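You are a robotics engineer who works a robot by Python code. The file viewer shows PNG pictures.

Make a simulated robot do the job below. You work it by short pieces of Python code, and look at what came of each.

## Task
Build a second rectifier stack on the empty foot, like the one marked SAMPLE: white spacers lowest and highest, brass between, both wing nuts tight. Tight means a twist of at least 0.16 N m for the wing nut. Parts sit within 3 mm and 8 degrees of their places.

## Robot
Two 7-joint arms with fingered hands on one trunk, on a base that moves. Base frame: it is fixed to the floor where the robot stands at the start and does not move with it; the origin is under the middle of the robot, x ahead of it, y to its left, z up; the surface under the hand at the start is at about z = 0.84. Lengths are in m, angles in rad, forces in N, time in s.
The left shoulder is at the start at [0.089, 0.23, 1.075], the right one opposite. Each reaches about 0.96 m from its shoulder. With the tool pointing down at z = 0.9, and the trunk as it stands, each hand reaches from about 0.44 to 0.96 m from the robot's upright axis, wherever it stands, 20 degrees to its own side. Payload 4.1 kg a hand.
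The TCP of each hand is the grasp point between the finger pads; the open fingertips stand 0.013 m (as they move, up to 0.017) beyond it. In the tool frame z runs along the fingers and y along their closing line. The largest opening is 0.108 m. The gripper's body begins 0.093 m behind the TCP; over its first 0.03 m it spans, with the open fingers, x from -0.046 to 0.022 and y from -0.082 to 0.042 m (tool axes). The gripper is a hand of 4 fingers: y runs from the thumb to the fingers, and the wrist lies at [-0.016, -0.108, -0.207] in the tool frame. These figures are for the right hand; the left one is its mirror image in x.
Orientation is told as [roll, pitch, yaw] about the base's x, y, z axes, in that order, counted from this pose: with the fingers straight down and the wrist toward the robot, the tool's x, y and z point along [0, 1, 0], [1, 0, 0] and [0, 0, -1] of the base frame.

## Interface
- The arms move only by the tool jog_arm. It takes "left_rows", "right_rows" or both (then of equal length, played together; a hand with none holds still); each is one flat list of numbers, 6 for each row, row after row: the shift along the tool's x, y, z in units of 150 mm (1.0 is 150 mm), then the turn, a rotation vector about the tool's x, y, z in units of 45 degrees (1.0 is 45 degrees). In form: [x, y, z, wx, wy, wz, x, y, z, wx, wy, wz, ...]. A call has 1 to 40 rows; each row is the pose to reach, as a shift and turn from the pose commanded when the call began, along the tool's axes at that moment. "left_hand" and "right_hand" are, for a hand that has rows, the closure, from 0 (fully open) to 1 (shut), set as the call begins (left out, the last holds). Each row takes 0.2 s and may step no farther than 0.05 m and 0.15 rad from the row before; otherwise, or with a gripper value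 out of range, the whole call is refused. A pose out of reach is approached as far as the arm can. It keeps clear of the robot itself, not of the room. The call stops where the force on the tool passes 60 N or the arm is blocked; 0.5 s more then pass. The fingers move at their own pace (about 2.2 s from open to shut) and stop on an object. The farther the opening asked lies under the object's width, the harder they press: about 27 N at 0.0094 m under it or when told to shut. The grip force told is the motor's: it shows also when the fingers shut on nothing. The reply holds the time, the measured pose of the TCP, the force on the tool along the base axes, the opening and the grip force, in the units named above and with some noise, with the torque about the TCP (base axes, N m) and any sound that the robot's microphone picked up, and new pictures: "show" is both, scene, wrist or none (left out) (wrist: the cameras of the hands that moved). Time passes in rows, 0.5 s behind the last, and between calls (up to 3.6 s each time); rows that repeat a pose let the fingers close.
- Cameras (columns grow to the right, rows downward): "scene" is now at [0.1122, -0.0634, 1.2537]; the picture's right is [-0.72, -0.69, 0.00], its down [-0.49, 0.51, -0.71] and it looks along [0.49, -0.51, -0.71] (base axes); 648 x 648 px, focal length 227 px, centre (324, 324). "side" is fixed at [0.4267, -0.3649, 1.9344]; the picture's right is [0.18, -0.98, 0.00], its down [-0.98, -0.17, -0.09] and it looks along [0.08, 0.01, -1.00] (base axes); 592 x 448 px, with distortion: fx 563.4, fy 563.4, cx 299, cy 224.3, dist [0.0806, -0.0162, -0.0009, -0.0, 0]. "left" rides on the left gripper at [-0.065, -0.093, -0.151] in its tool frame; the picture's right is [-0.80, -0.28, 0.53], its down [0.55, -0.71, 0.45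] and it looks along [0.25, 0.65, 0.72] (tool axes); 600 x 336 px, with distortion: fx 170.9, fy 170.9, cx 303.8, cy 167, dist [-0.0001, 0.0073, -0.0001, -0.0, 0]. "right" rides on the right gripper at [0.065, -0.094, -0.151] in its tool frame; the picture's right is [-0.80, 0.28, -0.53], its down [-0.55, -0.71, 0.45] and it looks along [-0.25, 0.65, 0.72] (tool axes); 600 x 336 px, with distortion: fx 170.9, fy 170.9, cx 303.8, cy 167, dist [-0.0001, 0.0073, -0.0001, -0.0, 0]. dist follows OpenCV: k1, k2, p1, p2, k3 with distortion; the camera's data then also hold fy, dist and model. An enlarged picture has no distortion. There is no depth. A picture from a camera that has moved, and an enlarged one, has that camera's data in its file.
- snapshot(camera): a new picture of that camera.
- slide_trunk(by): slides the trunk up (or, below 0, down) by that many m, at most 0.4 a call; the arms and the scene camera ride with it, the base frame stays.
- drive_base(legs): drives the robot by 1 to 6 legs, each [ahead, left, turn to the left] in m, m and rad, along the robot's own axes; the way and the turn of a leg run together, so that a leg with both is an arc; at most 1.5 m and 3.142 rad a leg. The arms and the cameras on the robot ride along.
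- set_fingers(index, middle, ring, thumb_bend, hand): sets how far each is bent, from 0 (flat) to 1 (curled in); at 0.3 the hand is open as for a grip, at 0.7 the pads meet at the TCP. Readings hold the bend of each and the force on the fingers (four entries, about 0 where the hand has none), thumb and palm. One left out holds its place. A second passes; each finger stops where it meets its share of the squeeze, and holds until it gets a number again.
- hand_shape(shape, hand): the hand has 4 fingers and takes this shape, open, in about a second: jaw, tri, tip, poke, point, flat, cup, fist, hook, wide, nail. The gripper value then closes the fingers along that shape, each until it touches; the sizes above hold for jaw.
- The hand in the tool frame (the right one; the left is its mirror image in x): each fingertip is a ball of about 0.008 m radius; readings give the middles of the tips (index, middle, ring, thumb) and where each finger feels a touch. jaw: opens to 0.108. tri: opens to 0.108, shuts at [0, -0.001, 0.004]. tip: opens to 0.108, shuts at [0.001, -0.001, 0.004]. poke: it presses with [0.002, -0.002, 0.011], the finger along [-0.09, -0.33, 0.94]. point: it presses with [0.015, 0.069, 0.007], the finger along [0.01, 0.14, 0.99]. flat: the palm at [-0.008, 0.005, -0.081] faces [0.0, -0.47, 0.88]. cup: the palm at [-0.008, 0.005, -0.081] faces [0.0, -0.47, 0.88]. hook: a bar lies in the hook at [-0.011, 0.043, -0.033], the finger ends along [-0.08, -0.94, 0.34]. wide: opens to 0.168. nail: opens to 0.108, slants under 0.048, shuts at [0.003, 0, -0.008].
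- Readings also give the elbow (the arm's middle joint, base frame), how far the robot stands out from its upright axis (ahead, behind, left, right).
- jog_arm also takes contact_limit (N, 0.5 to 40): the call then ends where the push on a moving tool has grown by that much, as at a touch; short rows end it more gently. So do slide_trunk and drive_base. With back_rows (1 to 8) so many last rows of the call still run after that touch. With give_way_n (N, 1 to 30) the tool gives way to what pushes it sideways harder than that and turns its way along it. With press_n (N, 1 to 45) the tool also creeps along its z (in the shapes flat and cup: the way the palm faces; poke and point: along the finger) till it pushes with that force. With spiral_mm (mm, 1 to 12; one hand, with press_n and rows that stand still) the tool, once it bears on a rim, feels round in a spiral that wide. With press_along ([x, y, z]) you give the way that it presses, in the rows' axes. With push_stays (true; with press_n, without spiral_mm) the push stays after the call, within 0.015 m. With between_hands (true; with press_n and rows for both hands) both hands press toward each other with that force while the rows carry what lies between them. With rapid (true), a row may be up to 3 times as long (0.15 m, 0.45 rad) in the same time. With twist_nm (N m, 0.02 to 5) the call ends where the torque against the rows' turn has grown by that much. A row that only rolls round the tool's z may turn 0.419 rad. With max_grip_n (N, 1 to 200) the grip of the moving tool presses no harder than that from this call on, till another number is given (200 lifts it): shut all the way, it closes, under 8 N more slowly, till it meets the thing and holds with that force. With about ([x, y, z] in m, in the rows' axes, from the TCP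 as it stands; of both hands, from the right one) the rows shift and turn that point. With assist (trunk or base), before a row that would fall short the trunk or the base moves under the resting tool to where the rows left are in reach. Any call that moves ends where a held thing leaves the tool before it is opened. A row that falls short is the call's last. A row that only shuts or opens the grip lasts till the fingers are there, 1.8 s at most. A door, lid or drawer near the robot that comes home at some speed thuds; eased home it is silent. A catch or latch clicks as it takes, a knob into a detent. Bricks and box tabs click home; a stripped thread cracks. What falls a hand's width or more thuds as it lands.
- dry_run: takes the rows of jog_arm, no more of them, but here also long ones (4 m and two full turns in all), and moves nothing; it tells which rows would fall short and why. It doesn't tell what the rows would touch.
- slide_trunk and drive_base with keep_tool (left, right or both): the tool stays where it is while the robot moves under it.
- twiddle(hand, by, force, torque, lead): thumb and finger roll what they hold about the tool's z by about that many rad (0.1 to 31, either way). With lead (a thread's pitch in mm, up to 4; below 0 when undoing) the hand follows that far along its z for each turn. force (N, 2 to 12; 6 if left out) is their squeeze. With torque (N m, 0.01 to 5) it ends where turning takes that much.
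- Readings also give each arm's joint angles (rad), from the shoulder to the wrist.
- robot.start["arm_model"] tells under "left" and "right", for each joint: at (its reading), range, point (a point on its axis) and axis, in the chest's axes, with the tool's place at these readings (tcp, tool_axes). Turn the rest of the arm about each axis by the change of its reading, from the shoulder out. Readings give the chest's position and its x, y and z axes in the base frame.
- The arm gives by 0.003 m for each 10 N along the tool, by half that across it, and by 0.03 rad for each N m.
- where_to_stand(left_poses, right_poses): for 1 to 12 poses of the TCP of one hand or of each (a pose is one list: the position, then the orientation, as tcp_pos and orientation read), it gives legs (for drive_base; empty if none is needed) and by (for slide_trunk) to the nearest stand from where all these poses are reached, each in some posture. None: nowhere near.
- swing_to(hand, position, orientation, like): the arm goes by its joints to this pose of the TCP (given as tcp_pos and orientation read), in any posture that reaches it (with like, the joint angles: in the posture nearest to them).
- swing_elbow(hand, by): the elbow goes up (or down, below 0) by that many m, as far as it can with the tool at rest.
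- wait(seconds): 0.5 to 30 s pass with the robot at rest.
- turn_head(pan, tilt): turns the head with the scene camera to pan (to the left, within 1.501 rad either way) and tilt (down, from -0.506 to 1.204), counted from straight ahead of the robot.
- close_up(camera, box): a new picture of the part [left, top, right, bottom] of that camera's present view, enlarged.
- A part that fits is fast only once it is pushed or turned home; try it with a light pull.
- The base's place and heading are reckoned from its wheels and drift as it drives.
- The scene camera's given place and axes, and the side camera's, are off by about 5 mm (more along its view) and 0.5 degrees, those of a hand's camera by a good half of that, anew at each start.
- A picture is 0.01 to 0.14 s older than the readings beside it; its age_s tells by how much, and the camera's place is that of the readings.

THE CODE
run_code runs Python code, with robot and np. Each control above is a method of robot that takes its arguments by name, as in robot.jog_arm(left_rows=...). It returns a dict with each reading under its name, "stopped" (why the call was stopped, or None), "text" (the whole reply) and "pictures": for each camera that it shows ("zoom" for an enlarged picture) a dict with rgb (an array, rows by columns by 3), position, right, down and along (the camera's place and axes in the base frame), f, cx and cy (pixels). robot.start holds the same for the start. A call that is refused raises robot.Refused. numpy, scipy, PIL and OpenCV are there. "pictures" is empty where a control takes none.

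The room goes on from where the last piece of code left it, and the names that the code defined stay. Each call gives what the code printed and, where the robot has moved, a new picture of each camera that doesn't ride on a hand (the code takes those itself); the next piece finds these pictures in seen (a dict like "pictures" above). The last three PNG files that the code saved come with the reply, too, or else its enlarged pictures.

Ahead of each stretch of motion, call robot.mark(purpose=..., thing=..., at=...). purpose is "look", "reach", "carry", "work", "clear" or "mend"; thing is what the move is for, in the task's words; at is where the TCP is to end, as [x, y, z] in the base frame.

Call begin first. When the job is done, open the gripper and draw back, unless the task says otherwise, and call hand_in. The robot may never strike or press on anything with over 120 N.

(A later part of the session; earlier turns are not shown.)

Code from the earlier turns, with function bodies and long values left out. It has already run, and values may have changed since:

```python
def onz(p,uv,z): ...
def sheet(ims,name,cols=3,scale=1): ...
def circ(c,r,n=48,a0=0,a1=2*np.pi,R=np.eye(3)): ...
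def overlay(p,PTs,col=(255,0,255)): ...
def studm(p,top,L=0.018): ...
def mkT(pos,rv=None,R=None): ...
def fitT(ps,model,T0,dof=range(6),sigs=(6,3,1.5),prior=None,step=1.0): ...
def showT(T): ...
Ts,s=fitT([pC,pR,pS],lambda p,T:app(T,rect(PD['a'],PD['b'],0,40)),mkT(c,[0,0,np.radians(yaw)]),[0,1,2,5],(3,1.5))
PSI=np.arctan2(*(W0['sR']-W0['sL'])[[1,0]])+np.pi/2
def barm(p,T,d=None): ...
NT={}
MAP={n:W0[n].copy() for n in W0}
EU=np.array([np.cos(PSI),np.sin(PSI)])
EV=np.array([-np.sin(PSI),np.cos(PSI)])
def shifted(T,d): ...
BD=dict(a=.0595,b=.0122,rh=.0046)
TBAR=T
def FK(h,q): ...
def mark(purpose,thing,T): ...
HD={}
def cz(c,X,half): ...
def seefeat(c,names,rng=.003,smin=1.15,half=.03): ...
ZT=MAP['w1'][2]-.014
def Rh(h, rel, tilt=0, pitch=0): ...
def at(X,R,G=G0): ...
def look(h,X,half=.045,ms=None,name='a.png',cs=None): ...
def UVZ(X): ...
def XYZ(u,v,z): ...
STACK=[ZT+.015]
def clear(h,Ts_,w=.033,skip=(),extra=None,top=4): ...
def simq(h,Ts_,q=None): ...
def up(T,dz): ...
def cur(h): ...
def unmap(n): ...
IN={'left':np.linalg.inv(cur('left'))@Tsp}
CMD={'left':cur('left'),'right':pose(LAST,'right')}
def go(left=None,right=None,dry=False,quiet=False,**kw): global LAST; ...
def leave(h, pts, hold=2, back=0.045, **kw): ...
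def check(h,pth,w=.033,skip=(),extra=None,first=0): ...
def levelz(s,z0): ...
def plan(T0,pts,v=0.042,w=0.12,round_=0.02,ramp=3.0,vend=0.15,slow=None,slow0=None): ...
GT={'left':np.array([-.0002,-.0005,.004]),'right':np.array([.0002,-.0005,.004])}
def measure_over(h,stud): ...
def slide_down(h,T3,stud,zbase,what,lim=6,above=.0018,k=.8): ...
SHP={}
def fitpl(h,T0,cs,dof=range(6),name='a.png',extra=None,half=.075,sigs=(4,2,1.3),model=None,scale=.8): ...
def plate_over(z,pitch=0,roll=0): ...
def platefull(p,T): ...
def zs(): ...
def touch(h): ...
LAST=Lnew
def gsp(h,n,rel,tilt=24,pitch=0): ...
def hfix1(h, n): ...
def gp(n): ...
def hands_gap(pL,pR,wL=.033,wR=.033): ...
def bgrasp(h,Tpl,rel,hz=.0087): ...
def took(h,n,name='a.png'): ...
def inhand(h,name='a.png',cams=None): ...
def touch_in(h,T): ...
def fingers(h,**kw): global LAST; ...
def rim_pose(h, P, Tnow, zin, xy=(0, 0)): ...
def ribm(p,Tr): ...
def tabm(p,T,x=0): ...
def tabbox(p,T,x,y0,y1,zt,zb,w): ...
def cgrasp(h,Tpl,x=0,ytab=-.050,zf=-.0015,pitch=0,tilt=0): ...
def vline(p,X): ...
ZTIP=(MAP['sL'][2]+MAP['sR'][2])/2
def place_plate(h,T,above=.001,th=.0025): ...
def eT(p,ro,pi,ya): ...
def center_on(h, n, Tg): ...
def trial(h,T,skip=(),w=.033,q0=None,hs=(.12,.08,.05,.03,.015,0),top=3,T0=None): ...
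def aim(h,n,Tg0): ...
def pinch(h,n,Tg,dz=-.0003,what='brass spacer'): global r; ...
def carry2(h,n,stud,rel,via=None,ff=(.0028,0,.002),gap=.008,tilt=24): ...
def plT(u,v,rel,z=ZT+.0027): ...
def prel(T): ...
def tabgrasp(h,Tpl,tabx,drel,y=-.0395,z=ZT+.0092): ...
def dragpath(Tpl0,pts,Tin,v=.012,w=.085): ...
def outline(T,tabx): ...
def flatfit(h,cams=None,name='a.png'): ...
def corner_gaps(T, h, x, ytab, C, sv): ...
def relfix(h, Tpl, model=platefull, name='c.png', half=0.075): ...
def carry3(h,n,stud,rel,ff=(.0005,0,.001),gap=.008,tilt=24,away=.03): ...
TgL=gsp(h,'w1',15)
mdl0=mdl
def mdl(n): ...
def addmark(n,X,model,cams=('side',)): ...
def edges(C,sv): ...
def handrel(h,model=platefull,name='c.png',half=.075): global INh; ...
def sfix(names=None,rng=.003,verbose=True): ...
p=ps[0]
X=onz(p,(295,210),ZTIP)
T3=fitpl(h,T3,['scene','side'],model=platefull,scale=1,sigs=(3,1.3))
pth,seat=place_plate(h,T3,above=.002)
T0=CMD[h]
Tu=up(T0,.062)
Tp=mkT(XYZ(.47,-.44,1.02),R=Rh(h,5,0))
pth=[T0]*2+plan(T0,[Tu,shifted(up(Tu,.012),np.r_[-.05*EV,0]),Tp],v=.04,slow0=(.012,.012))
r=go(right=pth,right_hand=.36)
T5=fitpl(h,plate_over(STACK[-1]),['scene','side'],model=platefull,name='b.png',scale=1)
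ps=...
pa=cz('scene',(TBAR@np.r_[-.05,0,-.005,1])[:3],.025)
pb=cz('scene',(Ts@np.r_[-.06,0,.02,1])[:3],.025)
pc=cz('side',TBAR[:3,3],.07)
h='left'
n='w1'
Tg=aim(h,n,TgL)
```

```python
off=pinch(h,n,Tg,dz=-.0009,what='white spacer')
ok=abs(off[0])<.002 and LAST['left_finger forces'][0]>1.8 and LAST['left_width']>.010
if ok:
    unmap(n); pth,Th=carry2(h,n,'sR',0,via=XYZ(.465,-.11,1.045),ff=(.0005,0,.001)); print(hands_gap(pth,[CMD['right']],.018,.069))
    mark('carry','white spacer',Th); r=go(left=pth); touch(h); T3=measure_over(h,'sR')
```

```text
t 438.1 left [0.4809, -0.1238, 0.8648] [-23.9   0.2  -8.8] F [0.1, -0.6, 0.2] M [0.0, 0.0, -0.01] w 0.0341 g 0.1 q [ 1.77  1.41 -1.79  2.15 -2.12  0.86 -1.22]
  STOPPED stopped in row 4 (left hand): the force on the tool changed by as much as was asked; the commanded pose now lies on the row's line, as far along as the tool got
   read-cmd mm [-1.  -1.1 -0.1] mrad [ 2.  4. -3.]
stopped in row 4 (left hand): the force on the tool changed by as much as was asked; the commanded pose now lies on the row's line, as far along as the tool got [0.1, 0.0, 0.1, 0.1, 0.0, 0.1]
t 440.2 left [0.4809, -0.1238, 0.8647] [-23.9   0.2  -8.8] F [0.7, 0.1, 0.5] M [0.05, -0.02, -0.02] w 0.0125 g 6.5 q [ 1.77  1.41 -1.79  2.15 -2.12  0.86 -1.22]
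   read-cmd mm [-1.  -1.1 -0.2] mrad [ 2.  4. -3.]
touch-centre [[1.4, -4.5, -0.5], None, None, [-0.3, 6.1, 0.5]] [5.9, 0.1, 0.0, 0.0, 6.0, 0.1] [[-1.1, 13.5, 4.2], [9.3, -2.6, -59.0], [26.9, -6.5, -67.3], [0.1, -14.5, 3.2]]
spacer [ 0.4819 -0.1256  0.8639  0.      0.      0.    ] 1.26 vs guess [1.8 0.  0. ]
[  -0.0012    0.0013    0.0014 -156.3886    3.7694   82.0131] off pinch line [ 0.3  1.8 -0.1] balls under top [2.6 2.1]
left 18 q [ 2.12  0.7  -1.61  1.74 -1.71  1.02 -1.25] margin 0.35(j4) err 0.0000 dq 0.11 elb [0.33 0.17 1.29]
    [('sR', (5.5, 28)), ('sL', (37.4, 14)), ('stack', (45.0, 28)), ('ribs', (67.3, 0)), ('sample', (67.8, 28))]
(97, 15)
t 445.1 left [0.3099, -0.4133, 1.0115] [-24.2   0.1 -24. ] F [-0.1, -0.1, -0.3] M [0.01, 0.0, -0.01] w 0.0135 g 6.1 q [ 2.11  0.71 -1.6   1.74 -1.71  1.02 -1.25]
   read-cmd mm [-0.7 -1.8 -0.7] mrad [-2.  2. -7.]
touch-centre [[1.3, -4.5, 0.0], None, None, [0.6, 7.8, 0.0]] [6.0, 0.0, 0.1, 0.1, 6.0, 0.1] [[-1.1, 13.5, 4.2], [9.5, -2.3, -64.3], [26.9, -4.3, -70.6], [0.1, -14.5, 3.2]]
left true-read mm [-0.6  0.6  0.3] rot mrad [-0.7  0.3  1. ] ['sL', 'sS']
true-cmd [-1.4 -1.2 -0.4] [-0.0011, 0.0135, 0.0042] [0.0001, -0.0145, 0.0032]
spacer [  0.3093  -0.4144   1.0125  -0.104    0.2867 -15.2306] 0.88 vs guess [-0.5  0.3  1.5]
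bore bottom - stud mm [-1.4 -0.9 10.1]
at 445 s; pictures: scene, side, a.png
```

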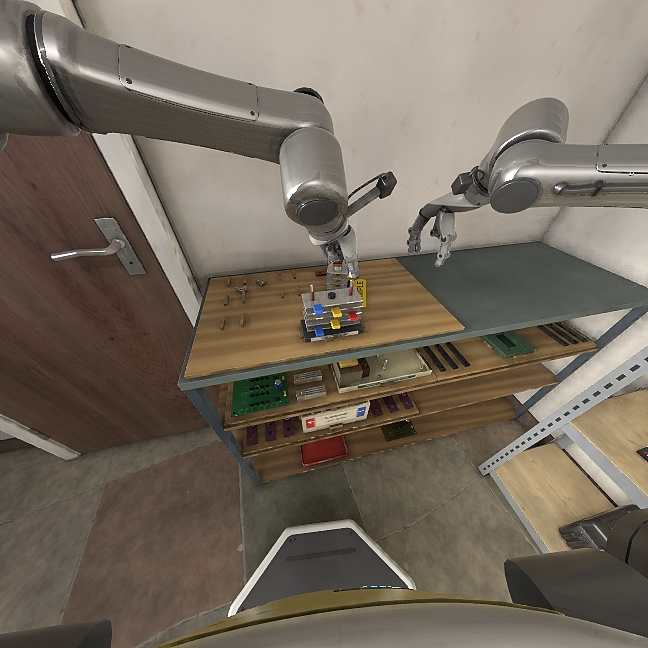

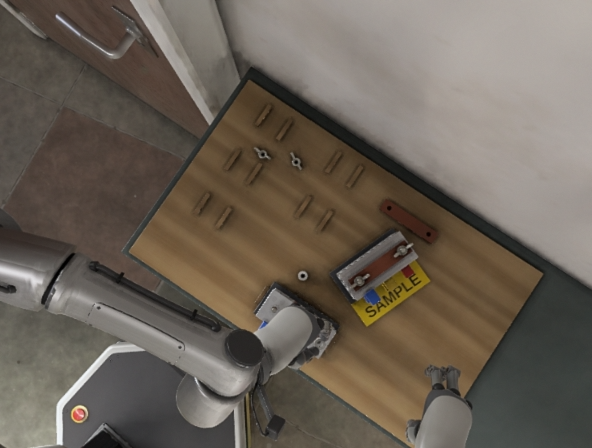

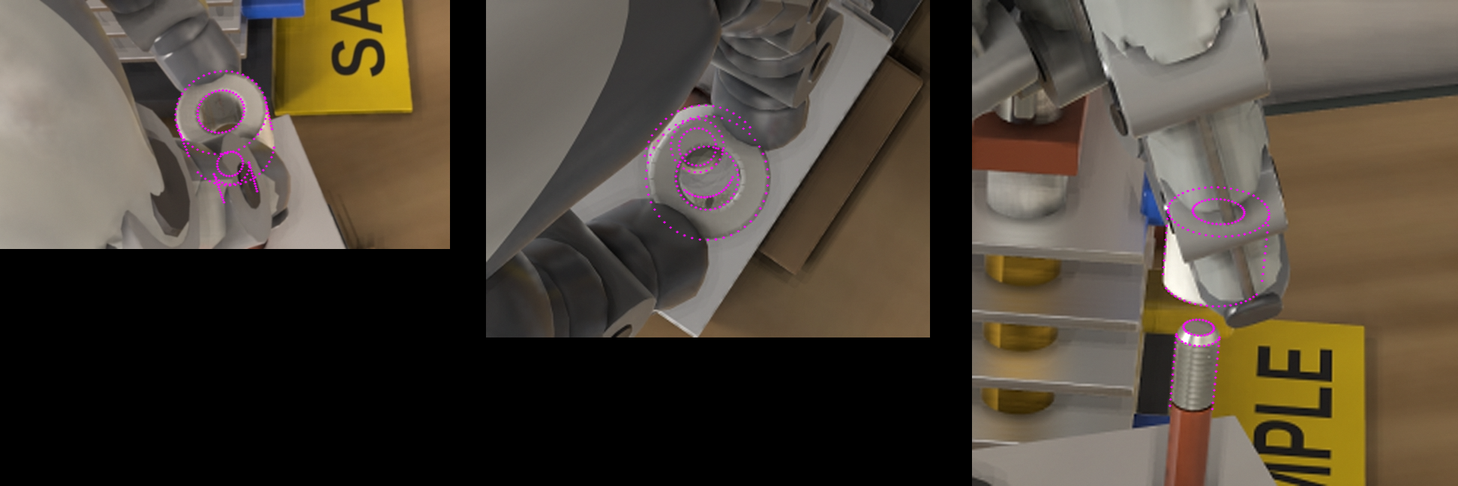

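```python
r,pth=slide_down(h,T3,'sR',STACK[-1],'white spacer',above=.003,k=.9); print(r['stopped'],np.round(pth[-1][:3,3],4)); touch(h)
look(h,MAP['sR']-[0,0,.03],.05)
n='w3'
for rel in(-45,-40,-35,-30):
    T=gsp(h,n,rel); print(rel,clear(h,[up(T,z) for z in(.13,.1,.08,.05,.03,.015,0)],.028,skip=('table',n),top=4))
TgL=gsp(h,n,-38); Thov=shifted(up(TgL,.014),[0,0,.001]); T0=CMD[h]; Ta=shifted(T0,-T0[:3,2]*.025)
mid=mkT(XYZ(.485,-.18,1.02),R=Rh(h,-18,24)); pre=shifted(up(Thov,.10),np.r_[.02*EV+.004*EU,0])
pth=leave(h,[up(Ta,.028),mid,pre,shifted(up(Thov,.04),np.r_[.006*EV,0]),Thov],back=.025,v=.035,slow0=(.015,.015),slow=(.02,.012),round_=.016); check(h,pth,w=.031,skip=[n],first=3); print(go(left=pth,dry=True)[:30])
```

```text
t 447.6 left [0.3106, -0.4105, 0.9651] [-24.2   0.1 -24. ] F [0.2, -0.2, 0.6] M [0.02, -0.01, 0.01] w 0.0129 g 6.9 q [ 2.06  0.68 -1.65  1.78 -1.82  0.98 -1.15]
   read-cmd mm [-1.3  0.2 -0.5] mrad [-2.  2. -7.]
None [ 0.3119 -0.4107  0.9656]
touch-centre [[1.4, -4.2, -0.6], None, None, [-0.1, 7.6, -0.6]] [6.0, 0.0, 0.0, 0.0, 6.0, 0.0] [[-1.1, 13.5, 4.2], [9.5, -2.3, -64.3], [26.9, -4.3, -70.6], [0.1, -14.5, 3.2]]
-45 [('sample', (12.4, 6)), ('foot', (15.4, 6)), ('stack', (21.1, 3)), ('ribs', (37.1, 6))]
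-40 [('foot', (13.5, 6)), ('sample', (14.4, 6)), ('stack', (18.2, 3)), ('ribs', (37.6, 6))]
-35 [('foot', (11.7, 6)), ('stack', (15.0, 3)), ('sample', (16.7, 6)), ('ribs', (38.8, 6))]
-30 [('foot', (10.1, 6)), ('stack', (11.5, 3)), ('sample', (19.2, 6)), ('sL', (40.2, 1))]
left 17 q [ 1.56  0.87 -1.51  1.53 -1.31  0.64 -2.64] margin 0.31(j7) err 0.0000 dq 0.27 elb [0.37 0.28 1.11]
    [('sR', (13.7, 0)), ('foot', (15.7, 26)), ('stack', (16.0, 26)), ('sL', (17.2, 9)), ('table', (18.0, 26))]
every row is in reach
left fin
at 448 s; pictures: scene, side, a.png
```

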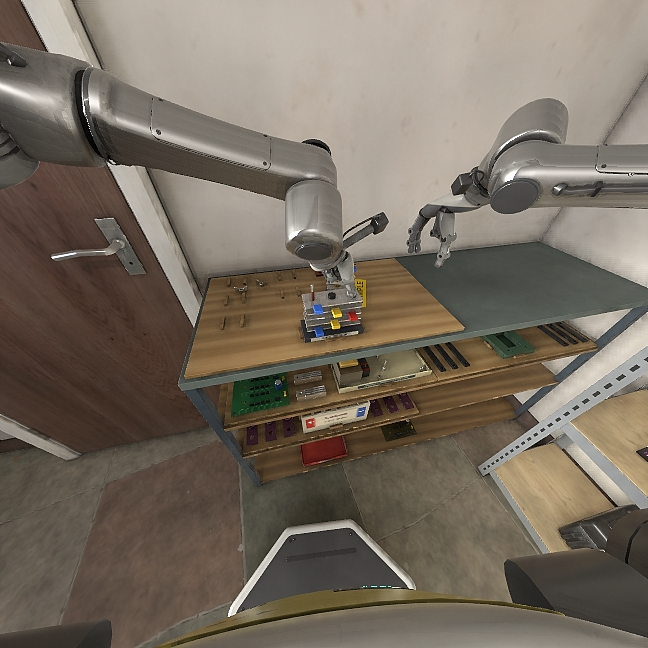

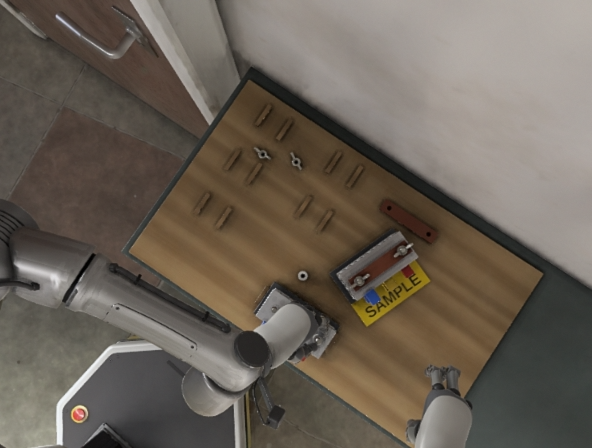

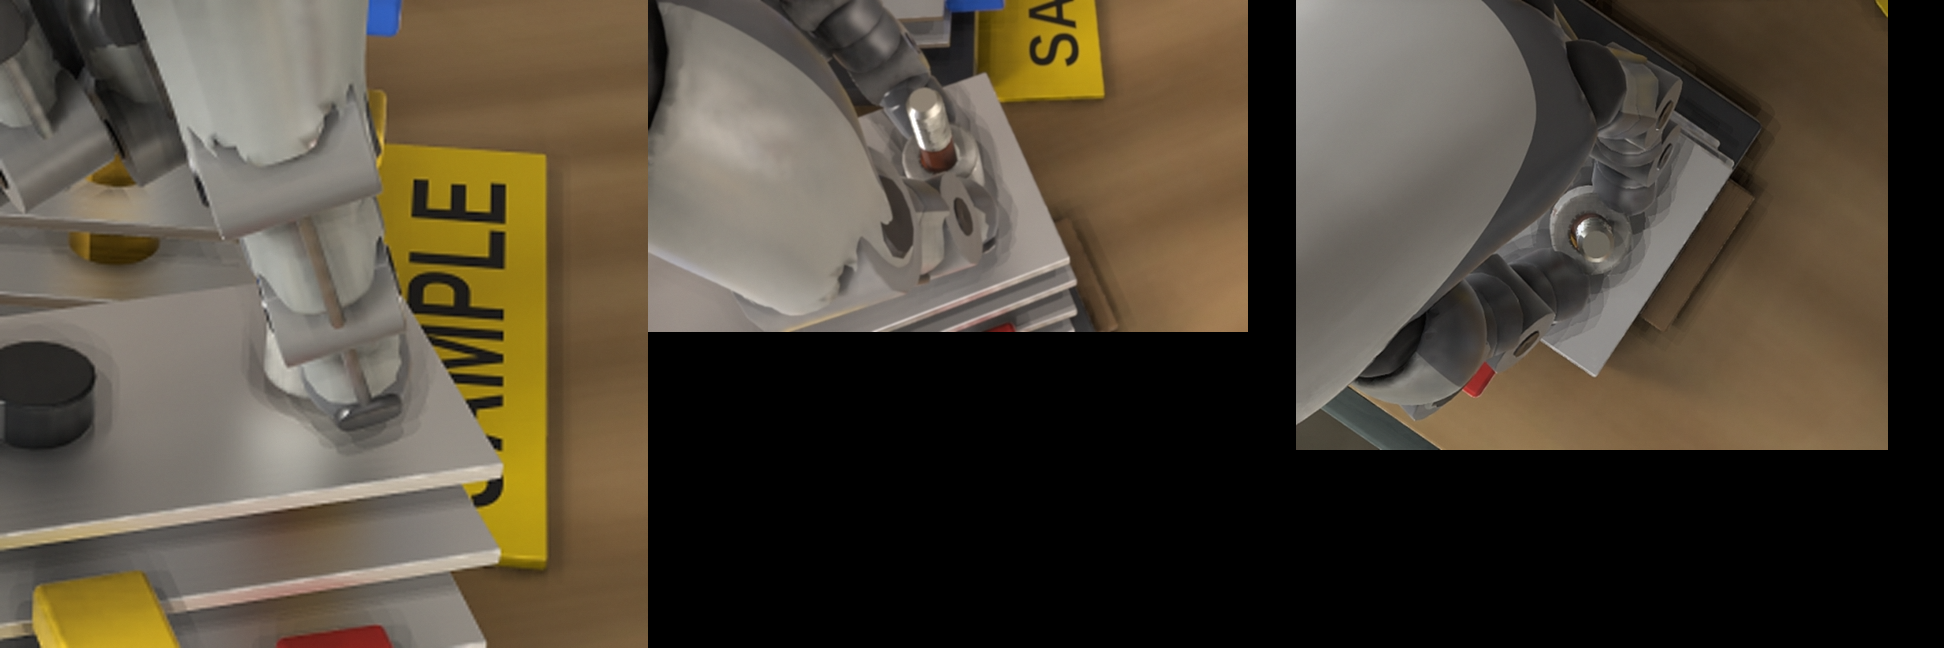

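```python
mid=mkT(XYZ(.492,-.18,1.026),R=Rh(h,-20,24))
pth=leave(h,[up(Ta,.03),mid,pre,shifted(up(Thov,.04),np.r_[.006*EV,0]),Thov],back=.025,v=.03,slow0=(.015,.015),slow=(.02,.012),round_=.016); check(h,pth,w=.031,skip=[n],first=3)
mark('reach','white spacer',Thov); r=go(left=pth,left_hand=.73); print(r['left_finger forces'])
sfix(); Tg=aim(h,n,TgL); ps=look(h,MAP[n]+[0,0,.03],.06,cs=['scene','side'],name='b.png'); sheet([levelz('sR',STACK[-1]+.014)],'a.png',1)
```

```text
left 17 q [ 1.56  0.87 -1.5   1.53 -1.32  0.64 -2.64] margin 0.31(j7) err 0.0000 dq 0.28 elb [0.37 0.28 1.11]
    [('sR', (13.8, 0)), ('foot', (15.7, 26)), ('stack', (16.0, 26)), ('table', (18.0, 26)), ('sample', (20.7, 26))]
t 452.5 left [0.4105, -0.3684, 0.8808] [-24.    0.3 -61.7] F [-0.3, 0.1, -0.9] M [0.0, 0.01, -0.04] w 0.0289 g 0.1 q [ 1.54  0.87 -1.47  1.53 -1.33  0.66 -2.64]
   read-cmd mm [-2.5  0.5  0.5] mrad [ 4.  2. -1.]
[0.1, 0.0, 0.1, 0.0, 0.0, 0.0]
scene [-0.9  0.1  1.  -1.2  0.3  0.2] [('sL', np.float64(1.61)), ('sR', np.float64(1.69)), ('sS', np.float64(1.22)), ('dtop', np.float64(1.56)), ('sn1', np.float64(1.03)), ('sn2', np.float64(0.99))] ['sL', 'sR', 'sS', 'dtop', 'sn1', 'sn2']
left true-read mm [-0.4 -0.6 -0.6] rot mrad [-0.5  0.6 -1.6] ['w3', 'sR']
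spacer [ 0.4118 -0.3691  0.864   0.      0.      0.    ] 1.46 vs guess [0.6 0.2 0. ]
left true-read mm [-0.6 -0.2  0. ]
true-cmd hfix [-2.9 -0.1 -0.1] one [-3.1  0.2  0.5] move [  3.1  -0.2 -14.9] ball z there [11.8 12.8] [-0.0002, 0.0218, 0.0039] [0.0006, -0.0221, 0.0027]
sR spacer top off mm [-0.6  0.4  0.5] 1.39
at 453 s; pictures: scene, side, c.png, b.png, a.png
```

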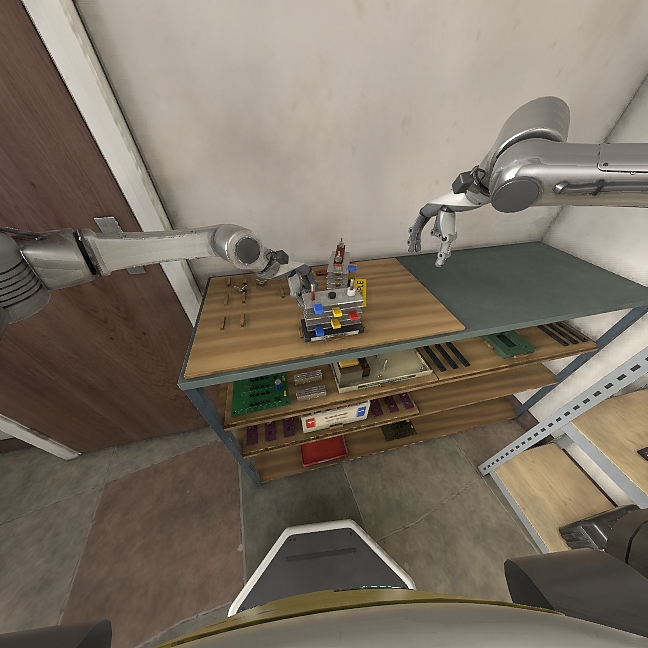

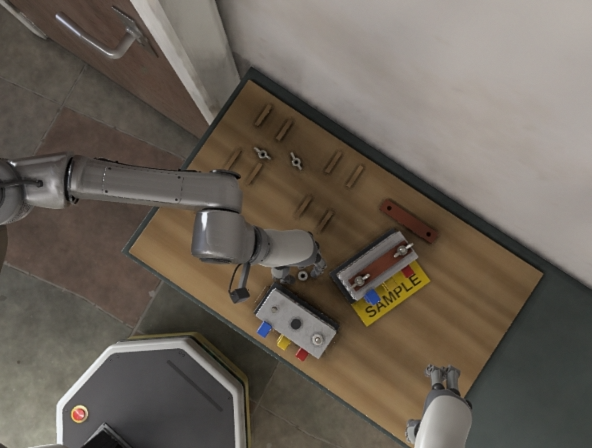

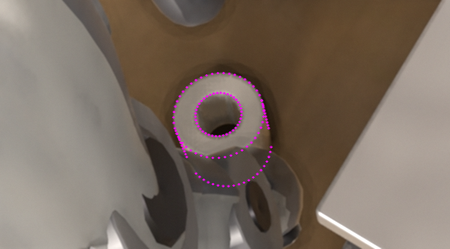

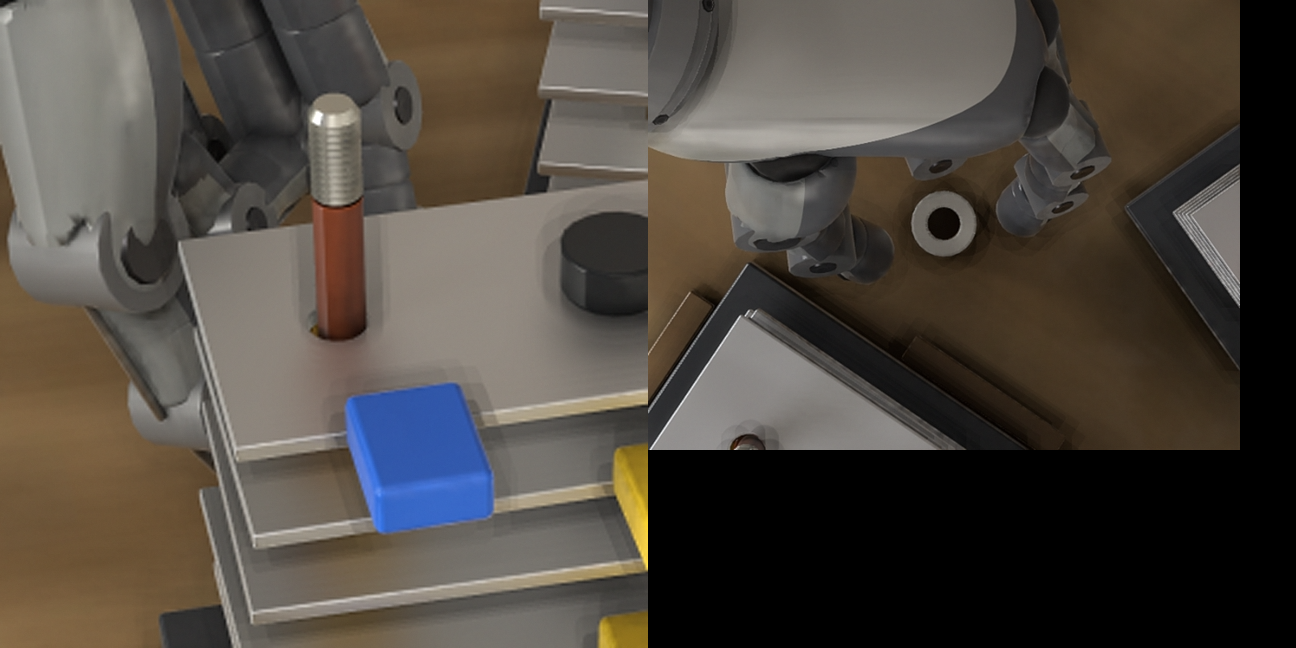

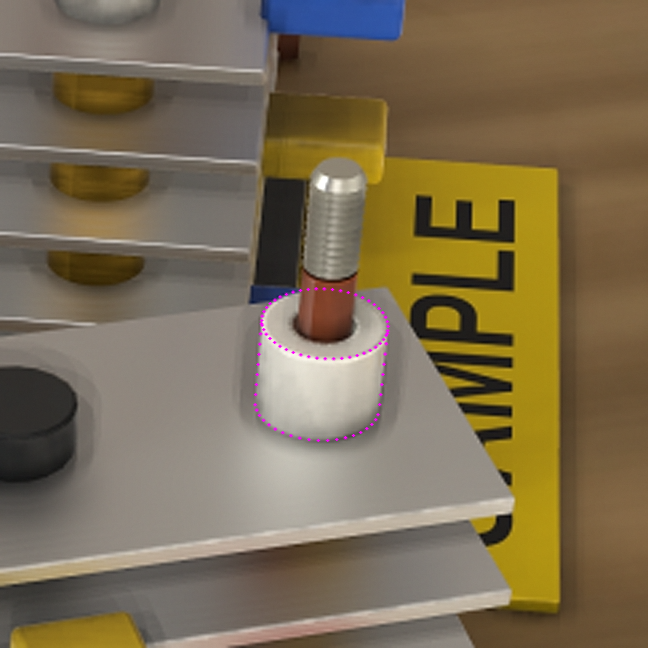

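```python
off=pinch(h,n,Tg,dz=-.0011,what='white spacer')
ok=abs(off[0])<.002 and LAST['left_finger forces'][0]>1.8 and LAST['left_width']>.010
if ok:
    unmap(n); R=Rh(h,-28,24); T0=CMD[h]; Th=mkT(MAP['sL']+[0,0,.022]-R@IN[h][:3,3]+[.001,0,.0005],R=R)
    b=up(T0,.125); c=mkT((b[:3,3]+Th[:3,3])/2*[1,1,0]+[0,0,Th[2,3]+.024],R=R)
    pth=plan(T0,[b,c,up(Th,.022),Th],v=.035,round_=.016,slow=(.015,.008),slow0=(.012,.012)); check(h,pth,w=.018,extra=np.r_[IN[h][:3,3]-IN[h][:3,2]*.007,.0105][None],first=1,skip=[n])
    mark('carry','white spacer',Th); r=go(left=pth); touch(h); T3=measure_over(h,'sL')
```

```text
t 454.4 left [0.4156, -0.3687, 0.8644] [-24.    0.3 -61.7] F [-0.6, 0.6, 1.8] M [0.03, 0.0, 0.0] w 0.0293 g 0.1 q [ 1.52  0.86 -1.48  1.51 -1.34  0.65 -2.66]
  STOPPED stopped in row 4 (left hand): the force on the tool changed by as much as was asked; the commanded pose now lies on the row's line, as far along as the tool got
   read-cmd mm [-0.5  0.4  0. ] mrad [ 5.  3. -1.]
stopped in row 4 (left hand): the force on the tool changed by as much as was asked; the commanded pose now lies on the row's line, as far along as the tool got [0.0, 0.0, 0.0, 0.0, 1.3, 0.0]
t 456.2 left [0.4157, -0.3688, 0.864] [-24.    0.3 -61.7] F [0.2, -0.3, 1.5] M [0.01, -0.01, 0.03] w 0.0142 g 3.4 q [ 1.52  0.86 -1.48  1.51 -1.34  0.64 -2.66]
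   read-cmd mm [-0.4  0.3 -0.4] mrad [ 4.  2. -1.]
touch-centre [[-2.1, -5.3, 1.0], None, None, [-0.4, 4.9, 2.5]] [2.5, 0.1, 0.0, 0.0, 3.0, 0.0] [[-0.5, 13.4, 4.1], [9.3, -3.4, -57.2], [27.1, -7.5, -65.9], [-0.1, -14.9, 3.8]]
spacer [ 0.412  -0.3712  0.8639  0.      0.      0.    ] 1.31 vs guess [-1.7 -2.2  0. ]
[  -0.004     0.0004    0.0019 -168.3217   21.1254   30.5383] off pinch line [-2.3  1.1  1. ] balls under top [3.5 3.2]
at 456 s; pictures: scene, side, a.png
```

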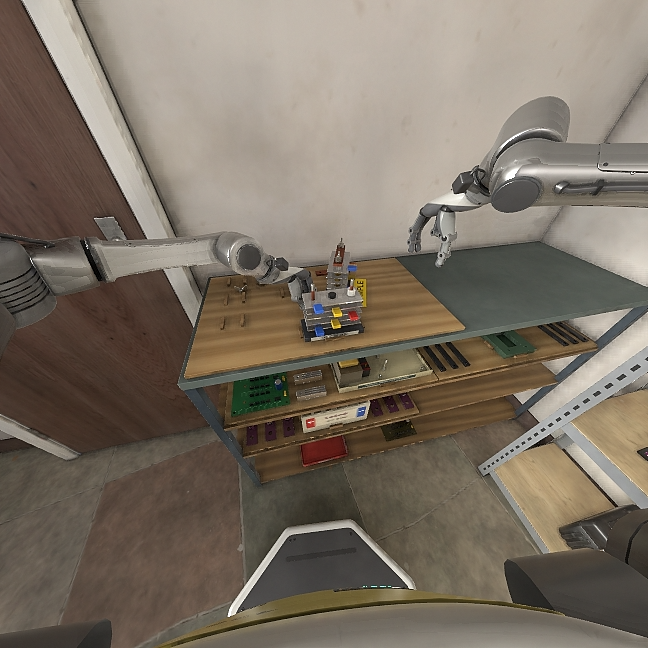

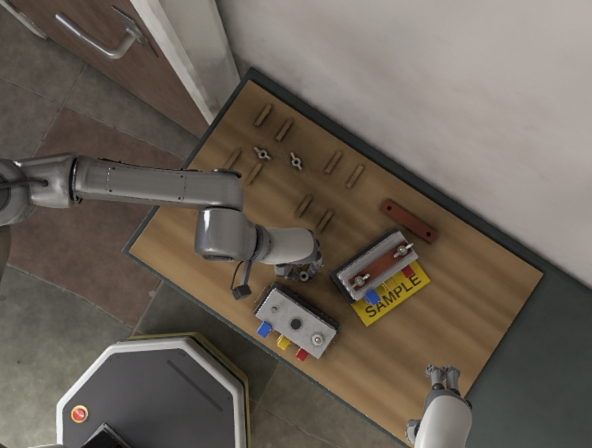

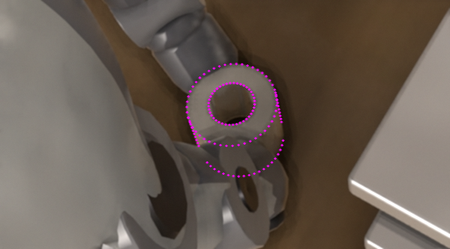

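```python
d=cur(h)[:3,:3]@np.array([-.0023,0,.001]); d[2]=0; Tg=shifted(CMD[h],d*1.25+[0,0,.0006]); mark('mend','white spacer',Tg)
r=go(left=[up(CMD[h],.0004),up(CMD[h],.0006),Tg,Tg],left_hand=.78); touch(h); off=took(h,n)
```

```text
t 458.3 left [0.4121, -0.3706, 0.865] [-24.    0.3 -61.7] F [-0.4, -0.2, -0.3] M [-0.01, 0.0, -0.03] w 0.0241 g 0.0 q [ 1.52  0.86 -1.48  1.52 -1.34  0.64 -2.65]
   read-cmd mm [-1.2  0.   0. ] mrad [ 4.  2. -1.]
touch-centre [None, None, None, None] [0.0, 0.0, 0.1, 0.1, 0.1, 0.0] [[-0.7, 20.2, 3.8], [9.6, -5.3, -52.5], [26.8, -7.0, -60.6], [1.5, -20.6, 2.4]]
spacer [ 0.4103 -0.3713  0.8639  0.      0.      0.    ] 1.53 vs guess [-0.9 -0.4  0. ]
[  -0.0012   -0.0002    0.0018 -168.3217   21.1254   30.5383] off pinch line [-0.9 -0.   0.4] balls under top [2.2 1.6]
at 458 s; pictures: scene, side, a.png
```

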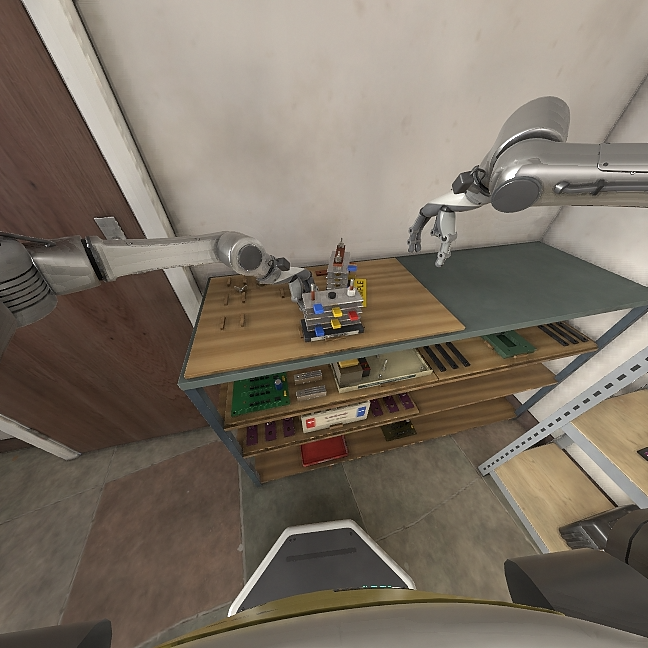

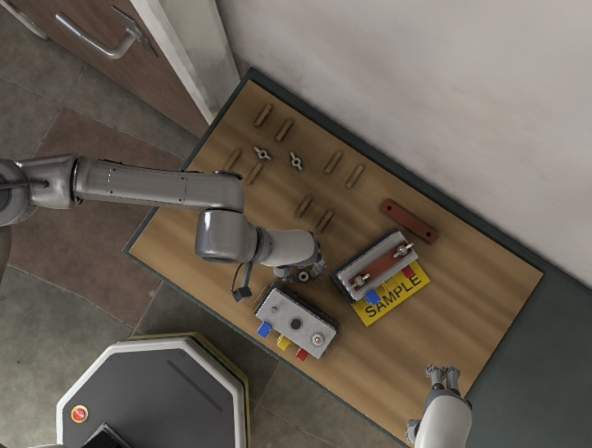

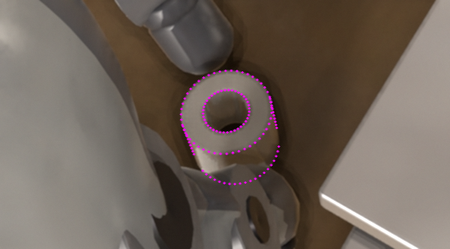

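```python
r=go(left=[up(CMD[h],-.0005)]*4,left_hand=1,max_grip_n=6.5); touch(h); off=took(h,n,'b.png')
ok=abs(off[0])<.002 and LAST['left_finger forces'][0]>1.8 and LAST['left_width']>.010
if ok:
    unmap(n); R=Rh(h,-28,24); T0=CMD[h]; Th=mkT(MAP['sL']+[0,0,.022]-R@IN[h][:3,3]+[.001,0,.0005],R=R)
    b=up(T0,.125); c=mkT((b[:3,3]+Th[:3,3])/2*[1,1,0]+[0,0,Th[2,3]+.024],R=R)
    pth=plan(T0,[b,c,up(Th,.022),Th],v=.035,round_=.016,slow=(.015,.008),slow0=(.012,.012)); check(h,pth,w=.018,extra=np.r_[IN[h][:3,3]-IN[h][:3,2]*.007,.0105][None],first=1,skip=[n])
    mark('carry','white spacer',Th); r=go(left=pth); touch(h); T3=measure_over(h,'sL')
```

```text
t 460.2 left [0.4111, -0.3713, 0.8644] [-24.    0.3 -61.7] F [0.0, 0.0, 1.1] M [0.02, 0.0, -0.02] w 0.0142 g 6.4 q [ 1.52  0.86 -1.48  1.52 -1.35  0.64 -2.64]
   read-cmd mm [-2.2 -0.7 -0.1] mrad [ 4.  2. -1.]
touch-centre [[0.8, -5.7, -0.3], None, None, [1.3, 6.6, -1.5]] [6.4, 0.0, 0.0, 0.0, 6.0, 0.0] [[-1.7, 14.2, 4.5], [9.7, -3.1, -61.0], [26.5, -5.4, -70.1], [0.5, -15.5, 3.5]]
spacer [ 0.4104 -0.3714  0.8639  0.      0.      0.    ] 1.2 vs guess [1.6 0.3 0. ]
[  -0.0004   -0.0002    0.0007 -168.3217   21.1254   30.5383] off pinch line [ 1.4  0.5 -0.6] balls under top [3.  2.8]
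left 13 q [ 1.86  1.02 -1.5   1.81 -1.43  0.79 -2.11] margin 0.35(j7) err 0.0000 dq 0.21 elb [0.33 0.3  1.22]
    [('sL', (5.0, 22)), ('table', (13.4, 0)), ('stack', (20.4, 0)), ('foot', (21.7, 0)), ('sample', (24.6, 0))]
t 463.3 left [0.3476, -0.3311, 1.0103] [-24.2   0.5 -51.9] F [0.1, -0.1, -0.3] M [-0.01, 0.01, 0.0] w 0.014 g 6.5 q [ 1.85  1.02 -1.48  1.79 -1.42  0.8  -2.14]
   read-cmd mm [-0.8 -0.3 -1.1] mrad [ 5.  9. -4.]
touch-centre [[0.4, -6.0, -0.6], None, None, [0.9, 6.3, -0.4]] [5.7, 0.1, 0.0, 0.1, 5.3, 0.1] [[-1.7, 14.2, 4.5], [10.6, -2.0, -63.3], [27.0, -4.2, -70.4], [0.5, -15.5, 3.5]]
left true-read mm [-0.1 -0.5  0.5] rot mrad [0.5 1.7 1.6] ['dtop', 'sR', 'sS']
true-cmd [-0.9 -0.8 -0.6] [-0.0017, 0.0142, 0.0045] [0.0005, -0.0155, 0.0035]
spacer [ 0.3469 -0.3315  1.0109  1.1898  0.7557  9.7307] 0.96 vs guess [0.1 0.4 0.7]
bore bottom - stud mm [-0.  -0.2  8.6]
at 463 s; pictures: scene, side, b.png, a.png
```

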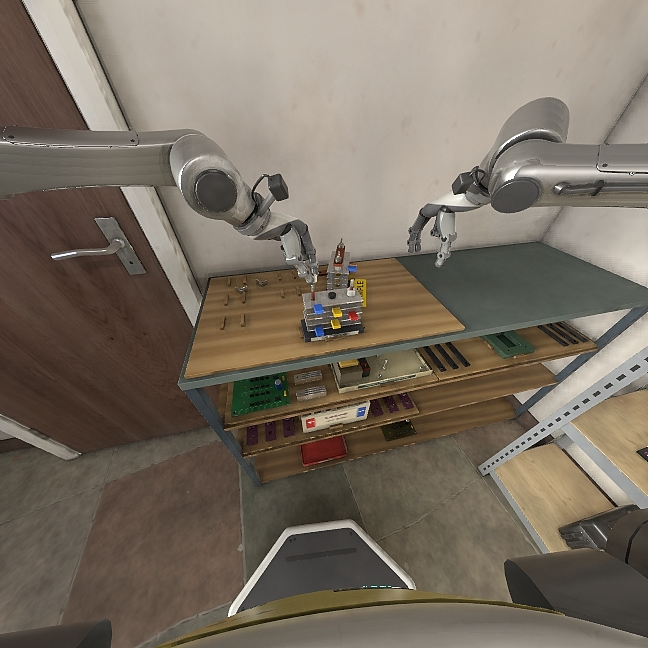

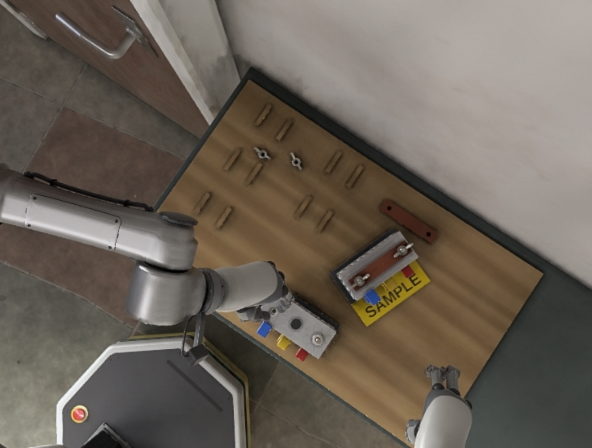

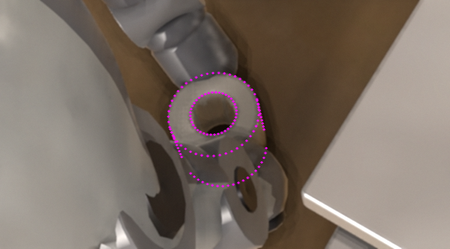

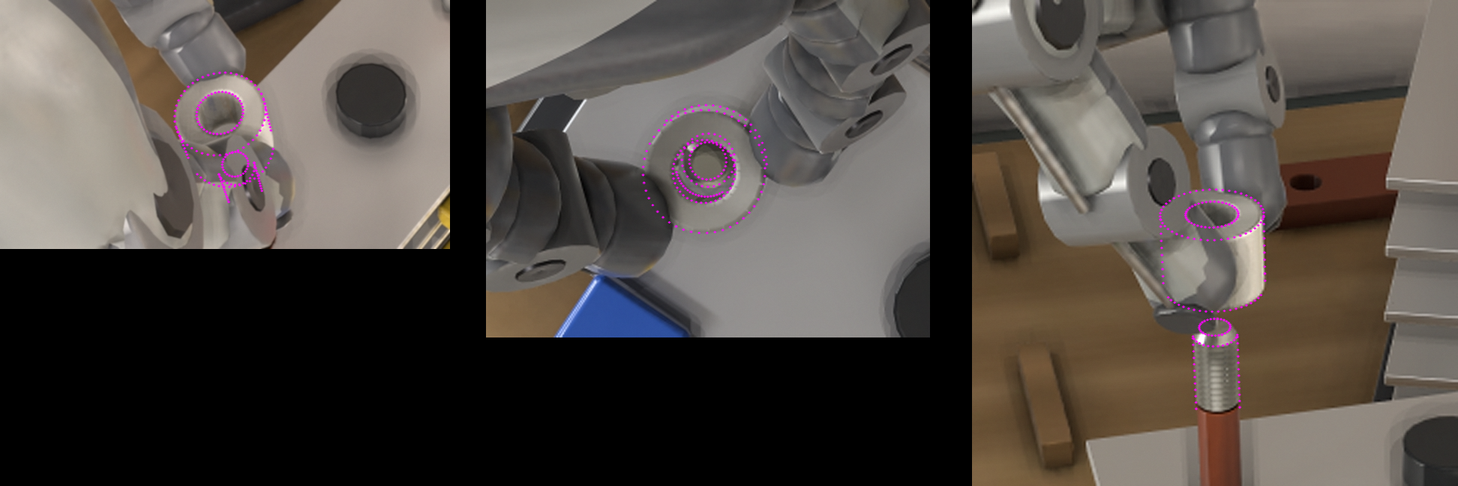

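```python
r,pth=slide_down(h,T3,'sL',STACK[-1],'white spacer',above=.004,k=.8); print(r['stopped'],np.round(pth[-1][:3,3],4)); touch(h)
look(h,MAP['sL']-[0,0,.03],.05)
SHP['right']='tip'
for n in('n1','n2'):
    a=(np.degrees(np.arctan2(NT[n][1,0],NT[n][0,0])-PSI))%180; print(n,np.round(UVZ(NT[n][:3,3])[0],4),'span rel',round(a,1))
    for hh in('left','right'):
        T=at(np.r_[NT[n][:2,3],ZT+.0125],Rh(hh,a,0),GT[hh]); print('  ',hh,*trial(hh,T,[n],w=.05,hs=(.1,.06,.03,0))[1:])
for stud in('sL','sR'):
  for hh,rels in(('left',(-70,-55,-40,60,75,90)),('right',(-110,-95,-80,120,135,150,165))):
    q=np.array(LAST[hh+'_joint angles']); X=MAP[stud]+[0,0,.008]; T0=at(X,Rh(hh,0,0),GT[hh]); q0=simq(hh,plan(FK(hh,q)[0],[T0]),q)[0]
    for rel in rels: print(stud,hh,rel,simq(hh,[at(X,Rh(hh,a_,0),GT[hh]) for a_ in np.linspace(0,rel,25)],q0)[1])
SHP.pop('right')
```

```text
t 465.7 left [0.347, -0.3312, 0.9838] [-24.1   0.5 -51.9] F [0.5, 0.0, -0.1] M [-0.01, -0.01, -0.01] w 0.0149 g 7.0 q [ 1.81  1.01 -1.49  1.82 -1.48  0.76 -2.1 ]
  STOPPED stopped in row 7 (left hand): the force on the tool changed by as much as was asked; the commanded pose now lies on the row's line, as far along as the tool got
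   read-cmd mm [-1.3 -0.6  0. ] mrad [ 6.  7. -4.]
stopped in row 7 (left hand): the force on the tool changed by as much as was asked; the commanded pose now lies on the row's line, as far along as the tool got [ 0.3483 -0.3306  0.9674]
touch-centre [[0.9, -6.0, -0.7], None, None, [0.8, 6.6, -1.6]] [5.9, 0.1, 0.1, 0.0, 5.6, 0.1] [[-1.7, 14.2, 4.5], [10.6, -2.0, -63.3], [27.0, -4.2, -70.4], [0.5, -15.5, 3.5]]
n1 [0.6759 0.0223 0.86  ] span rel 88.9
   left q [ 1.78  0.45 -1.96  0.63 -1.45  1.74 -1.07] margin 0.15(j6) err 0.0000 dq 0.24 elb [0.39 0.1  1.14] [('ribs', (9.5, 3)), ('n2', (21.2, 3)), ('wall', (51.5, 0))]
   right q [ 1.61 -0.03 -0.74  0.46  1.57 -1.35 -0.96] margin 0.37(j2) err 0.0423 dq 0.53 elb [ 0.33 -0.21  1.06] [('ribs', (9.9, 3)), ('n2', (18.3, 3)), ('door', (73.8, 0))]
n2 [ 0.6997 -0.0401  0.8602] span rel 64.1
   left q [ 1.8   0.39 -1.92  0.64 -1.55  1.55 -1.36] margin 0.34(j6) err 0.0000 dq 0.26 elb [0.39 0.08 1.14] [('ribs', (11.2, 3)), ('n1', (30.9, 3)), ('wall', (77.9, 0))]
   right q [ 1.62  0.04 -0.87  0.42  1.57 -1.17 -0.64] margin 0.37(j4) err 0.0093 dq 0.50 elb [ 0.33 -0.23  1.07] [('ribs', (11.3, 3)), ('n1', (31.3, 3)), ('wall', (60.6, 0))]
sL left -70 q [ 1.4   0.75 -0.76  1.65 -1.62  1.38 -3.  ] margin 0.00(j7) err 0.0241 dq 0.50 elb [0.38 0.25 1.06]
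sL left -55 q [ 1.89  0.92 -1.48  1.73 -1.4   0.92 -2.71] margin 0.29(j7) err 0.0000 dq 0.06 elb [0.34 0.26 1.23]
sL left -40 q [ 1.99  0.89 -1.55  1.77 -1.53  0.98 -2.32] margin 0.68(j7) err 0.0000 dq 0.04 elb [0.33 0.24 1.26]
sL left 60 q [ 2.22  0.45 -1.82  1.36 -1.27  1.76 -0.83] margin 0.25(j6) err 0.0000 dq 0.04 elb [0.31 0.06 1.3 ]
sL left 75 q [ 2.2   0.4  -1.85  1.25 -1.16  1.86 -0.66] margin 0.15(j6) err 0.0000 dq 0.05 elb [0.32 0.05 1.29]
sL left 90 q [ 2.18  0.36 -1.88  1.14 -1.05  1.94 -0.49] margin 0.07(j6) err 0.0000 dq 0.06 elb [0.32 0.04 1.27]
sL right -110 q [ 2.32  0.42 -1.93  1.56  2.35 -1.76  3.  ] margin 0.00(j7) err 0.0000 dq 0.10 elb [ 0.24 -0.29  1.32]
sL right -95 q [ 2.14  0.53 -1.64  1.71  2.06 -1.9   2.98] margin 0.02(j7) err 0.0000 dq 0.07 elb [ 0.27 -0.35  1.28]
sL right -80 q [ 2.13  0.58 -1.62  1.83  1.92 -1.85  2.81] margin 0.15(j6) err 0.0000 dq 0.06 elb [ 0.27 -0.36  1.29]
sL right 120 q [ 1.65  0.79 -1.07  1.61  2.33 -1.47 -0.97] margin 0.26(j4) err 0.0000 dq 0.14 elb [ 0.29 -0.5   1.15]
sL right 135 q [ 1.65  0.71 -1.04  1.5   2.37 -1.65 -1.19] margin 0.26(j4) err 0.0000 dq 0.16 elb [ 0.3  -0.47  1.14]
sL right 150 q [ 1.66  0.63 -1.02  1.41  2.38 -1.83 -1.39] margin 0.18(j6) err 0.0000 dq 0.18 elb [ 0.31 -0.44  1.14]
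sL right 165 q [ 1.68  0.56 -1.01  1.34  2.37 -1.99 -1.58] margin 0.02(j6) err 0.0000 dq 0.20 elb [ 0.32 -0.41  1.14]
sR left -70 q [ 1.72  0.65 -1.2   1.49 -1.43  1.08 -3.  ] margin 0.00(j7) err 0.0000 dq 0.19 elb [0.39 0.18 1.16]
sR left -55 q [ 1.92  0.69 -1.46  1.55 -1.43  0.95 -2.64] margin 0.36(j7) err 0.0000 dq 0.06 elb [0.36 0.17 1.23]
sR left -40 q [ 2.02  0.66 -1.53  1.58 -1.54  1.   -2.28] margin 0.69(j6) err 0.0000 dq 0.04 elb [0.35 0.16 1.26]
sR left 60 q [ 2.22  0.21 -1.8   1.03 -1.24  1.82 -0.91] margin 0.18(j6) err 0.0000 dq 0.03 elb [ 0.3  -0.02  1.27]
sR left 75 q [ 2.19  0.15 -1.83  0.88 -1.15  1.94 -0.76] margin 0.06(j6) err 0.0000 dq 0.04 elb [ 0.3  -0.04  1.25]
sR left 90 q [ 2.2   0.08 -1.99  0.74 -0.94  2.01 -0.63] margin 0.00(j6) err 0.0000 dq 0.09 elb [ 0.29 -0.06  1.24]
sR right -110 q [ 2.25  0.65 -1.9   1.73  2.21 -1.78  3.  ] margin 0.00(j7) err 0.0000 dq 0.12 elb [ 0.24 -0.38  1.32]
sR right -95 q [ 2.09  0.74 -1.66  1.86  1.97 -1.91  2.92] margin 0.08(j7) err 0.0000 dq 0.07 elb [ 0.26 -0.43  1.28]
sR right -80 q [ 2.08  0.79 -1.63  1.98  1.83 -1.86  2.74] margin 0.15(j6) err 0.0000 dq 0.06 elb [ 0.25 -0.45  1.28]
sR right 120 q [ 1.63  0.96 -1.11  1.61  2.41 -1.54 -1.12] margin 0.20(j4) err 0.0000 dq 0.14 elb [ 0.25 -0.55  1.16]
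sR right 135 q [ 1.63  0.88 -1.09  1.52  2.43 -1.71 -1.32] margin 0.20(j4) err 0.0000 dq 0.16 elb [ 0.27 -0.52  1.15]
sR right 150 q [ 1.64  0.81 -1.07  1.45  2.42 -1.88 -1.51] margin 0.13(j6) err 0.0000 dq 0.18 elb [ 0.28 -0.5   1.15]
sR right 165 q [ 1.68  0.75 -1.11  1.41  2.42 -2.01 -1.72] margin 0.00(j6) err 0.0000 dq 0.20 elb [ 0.29 -0.48  1.16]
at 466 s; pictures: scene, side, a.png
```

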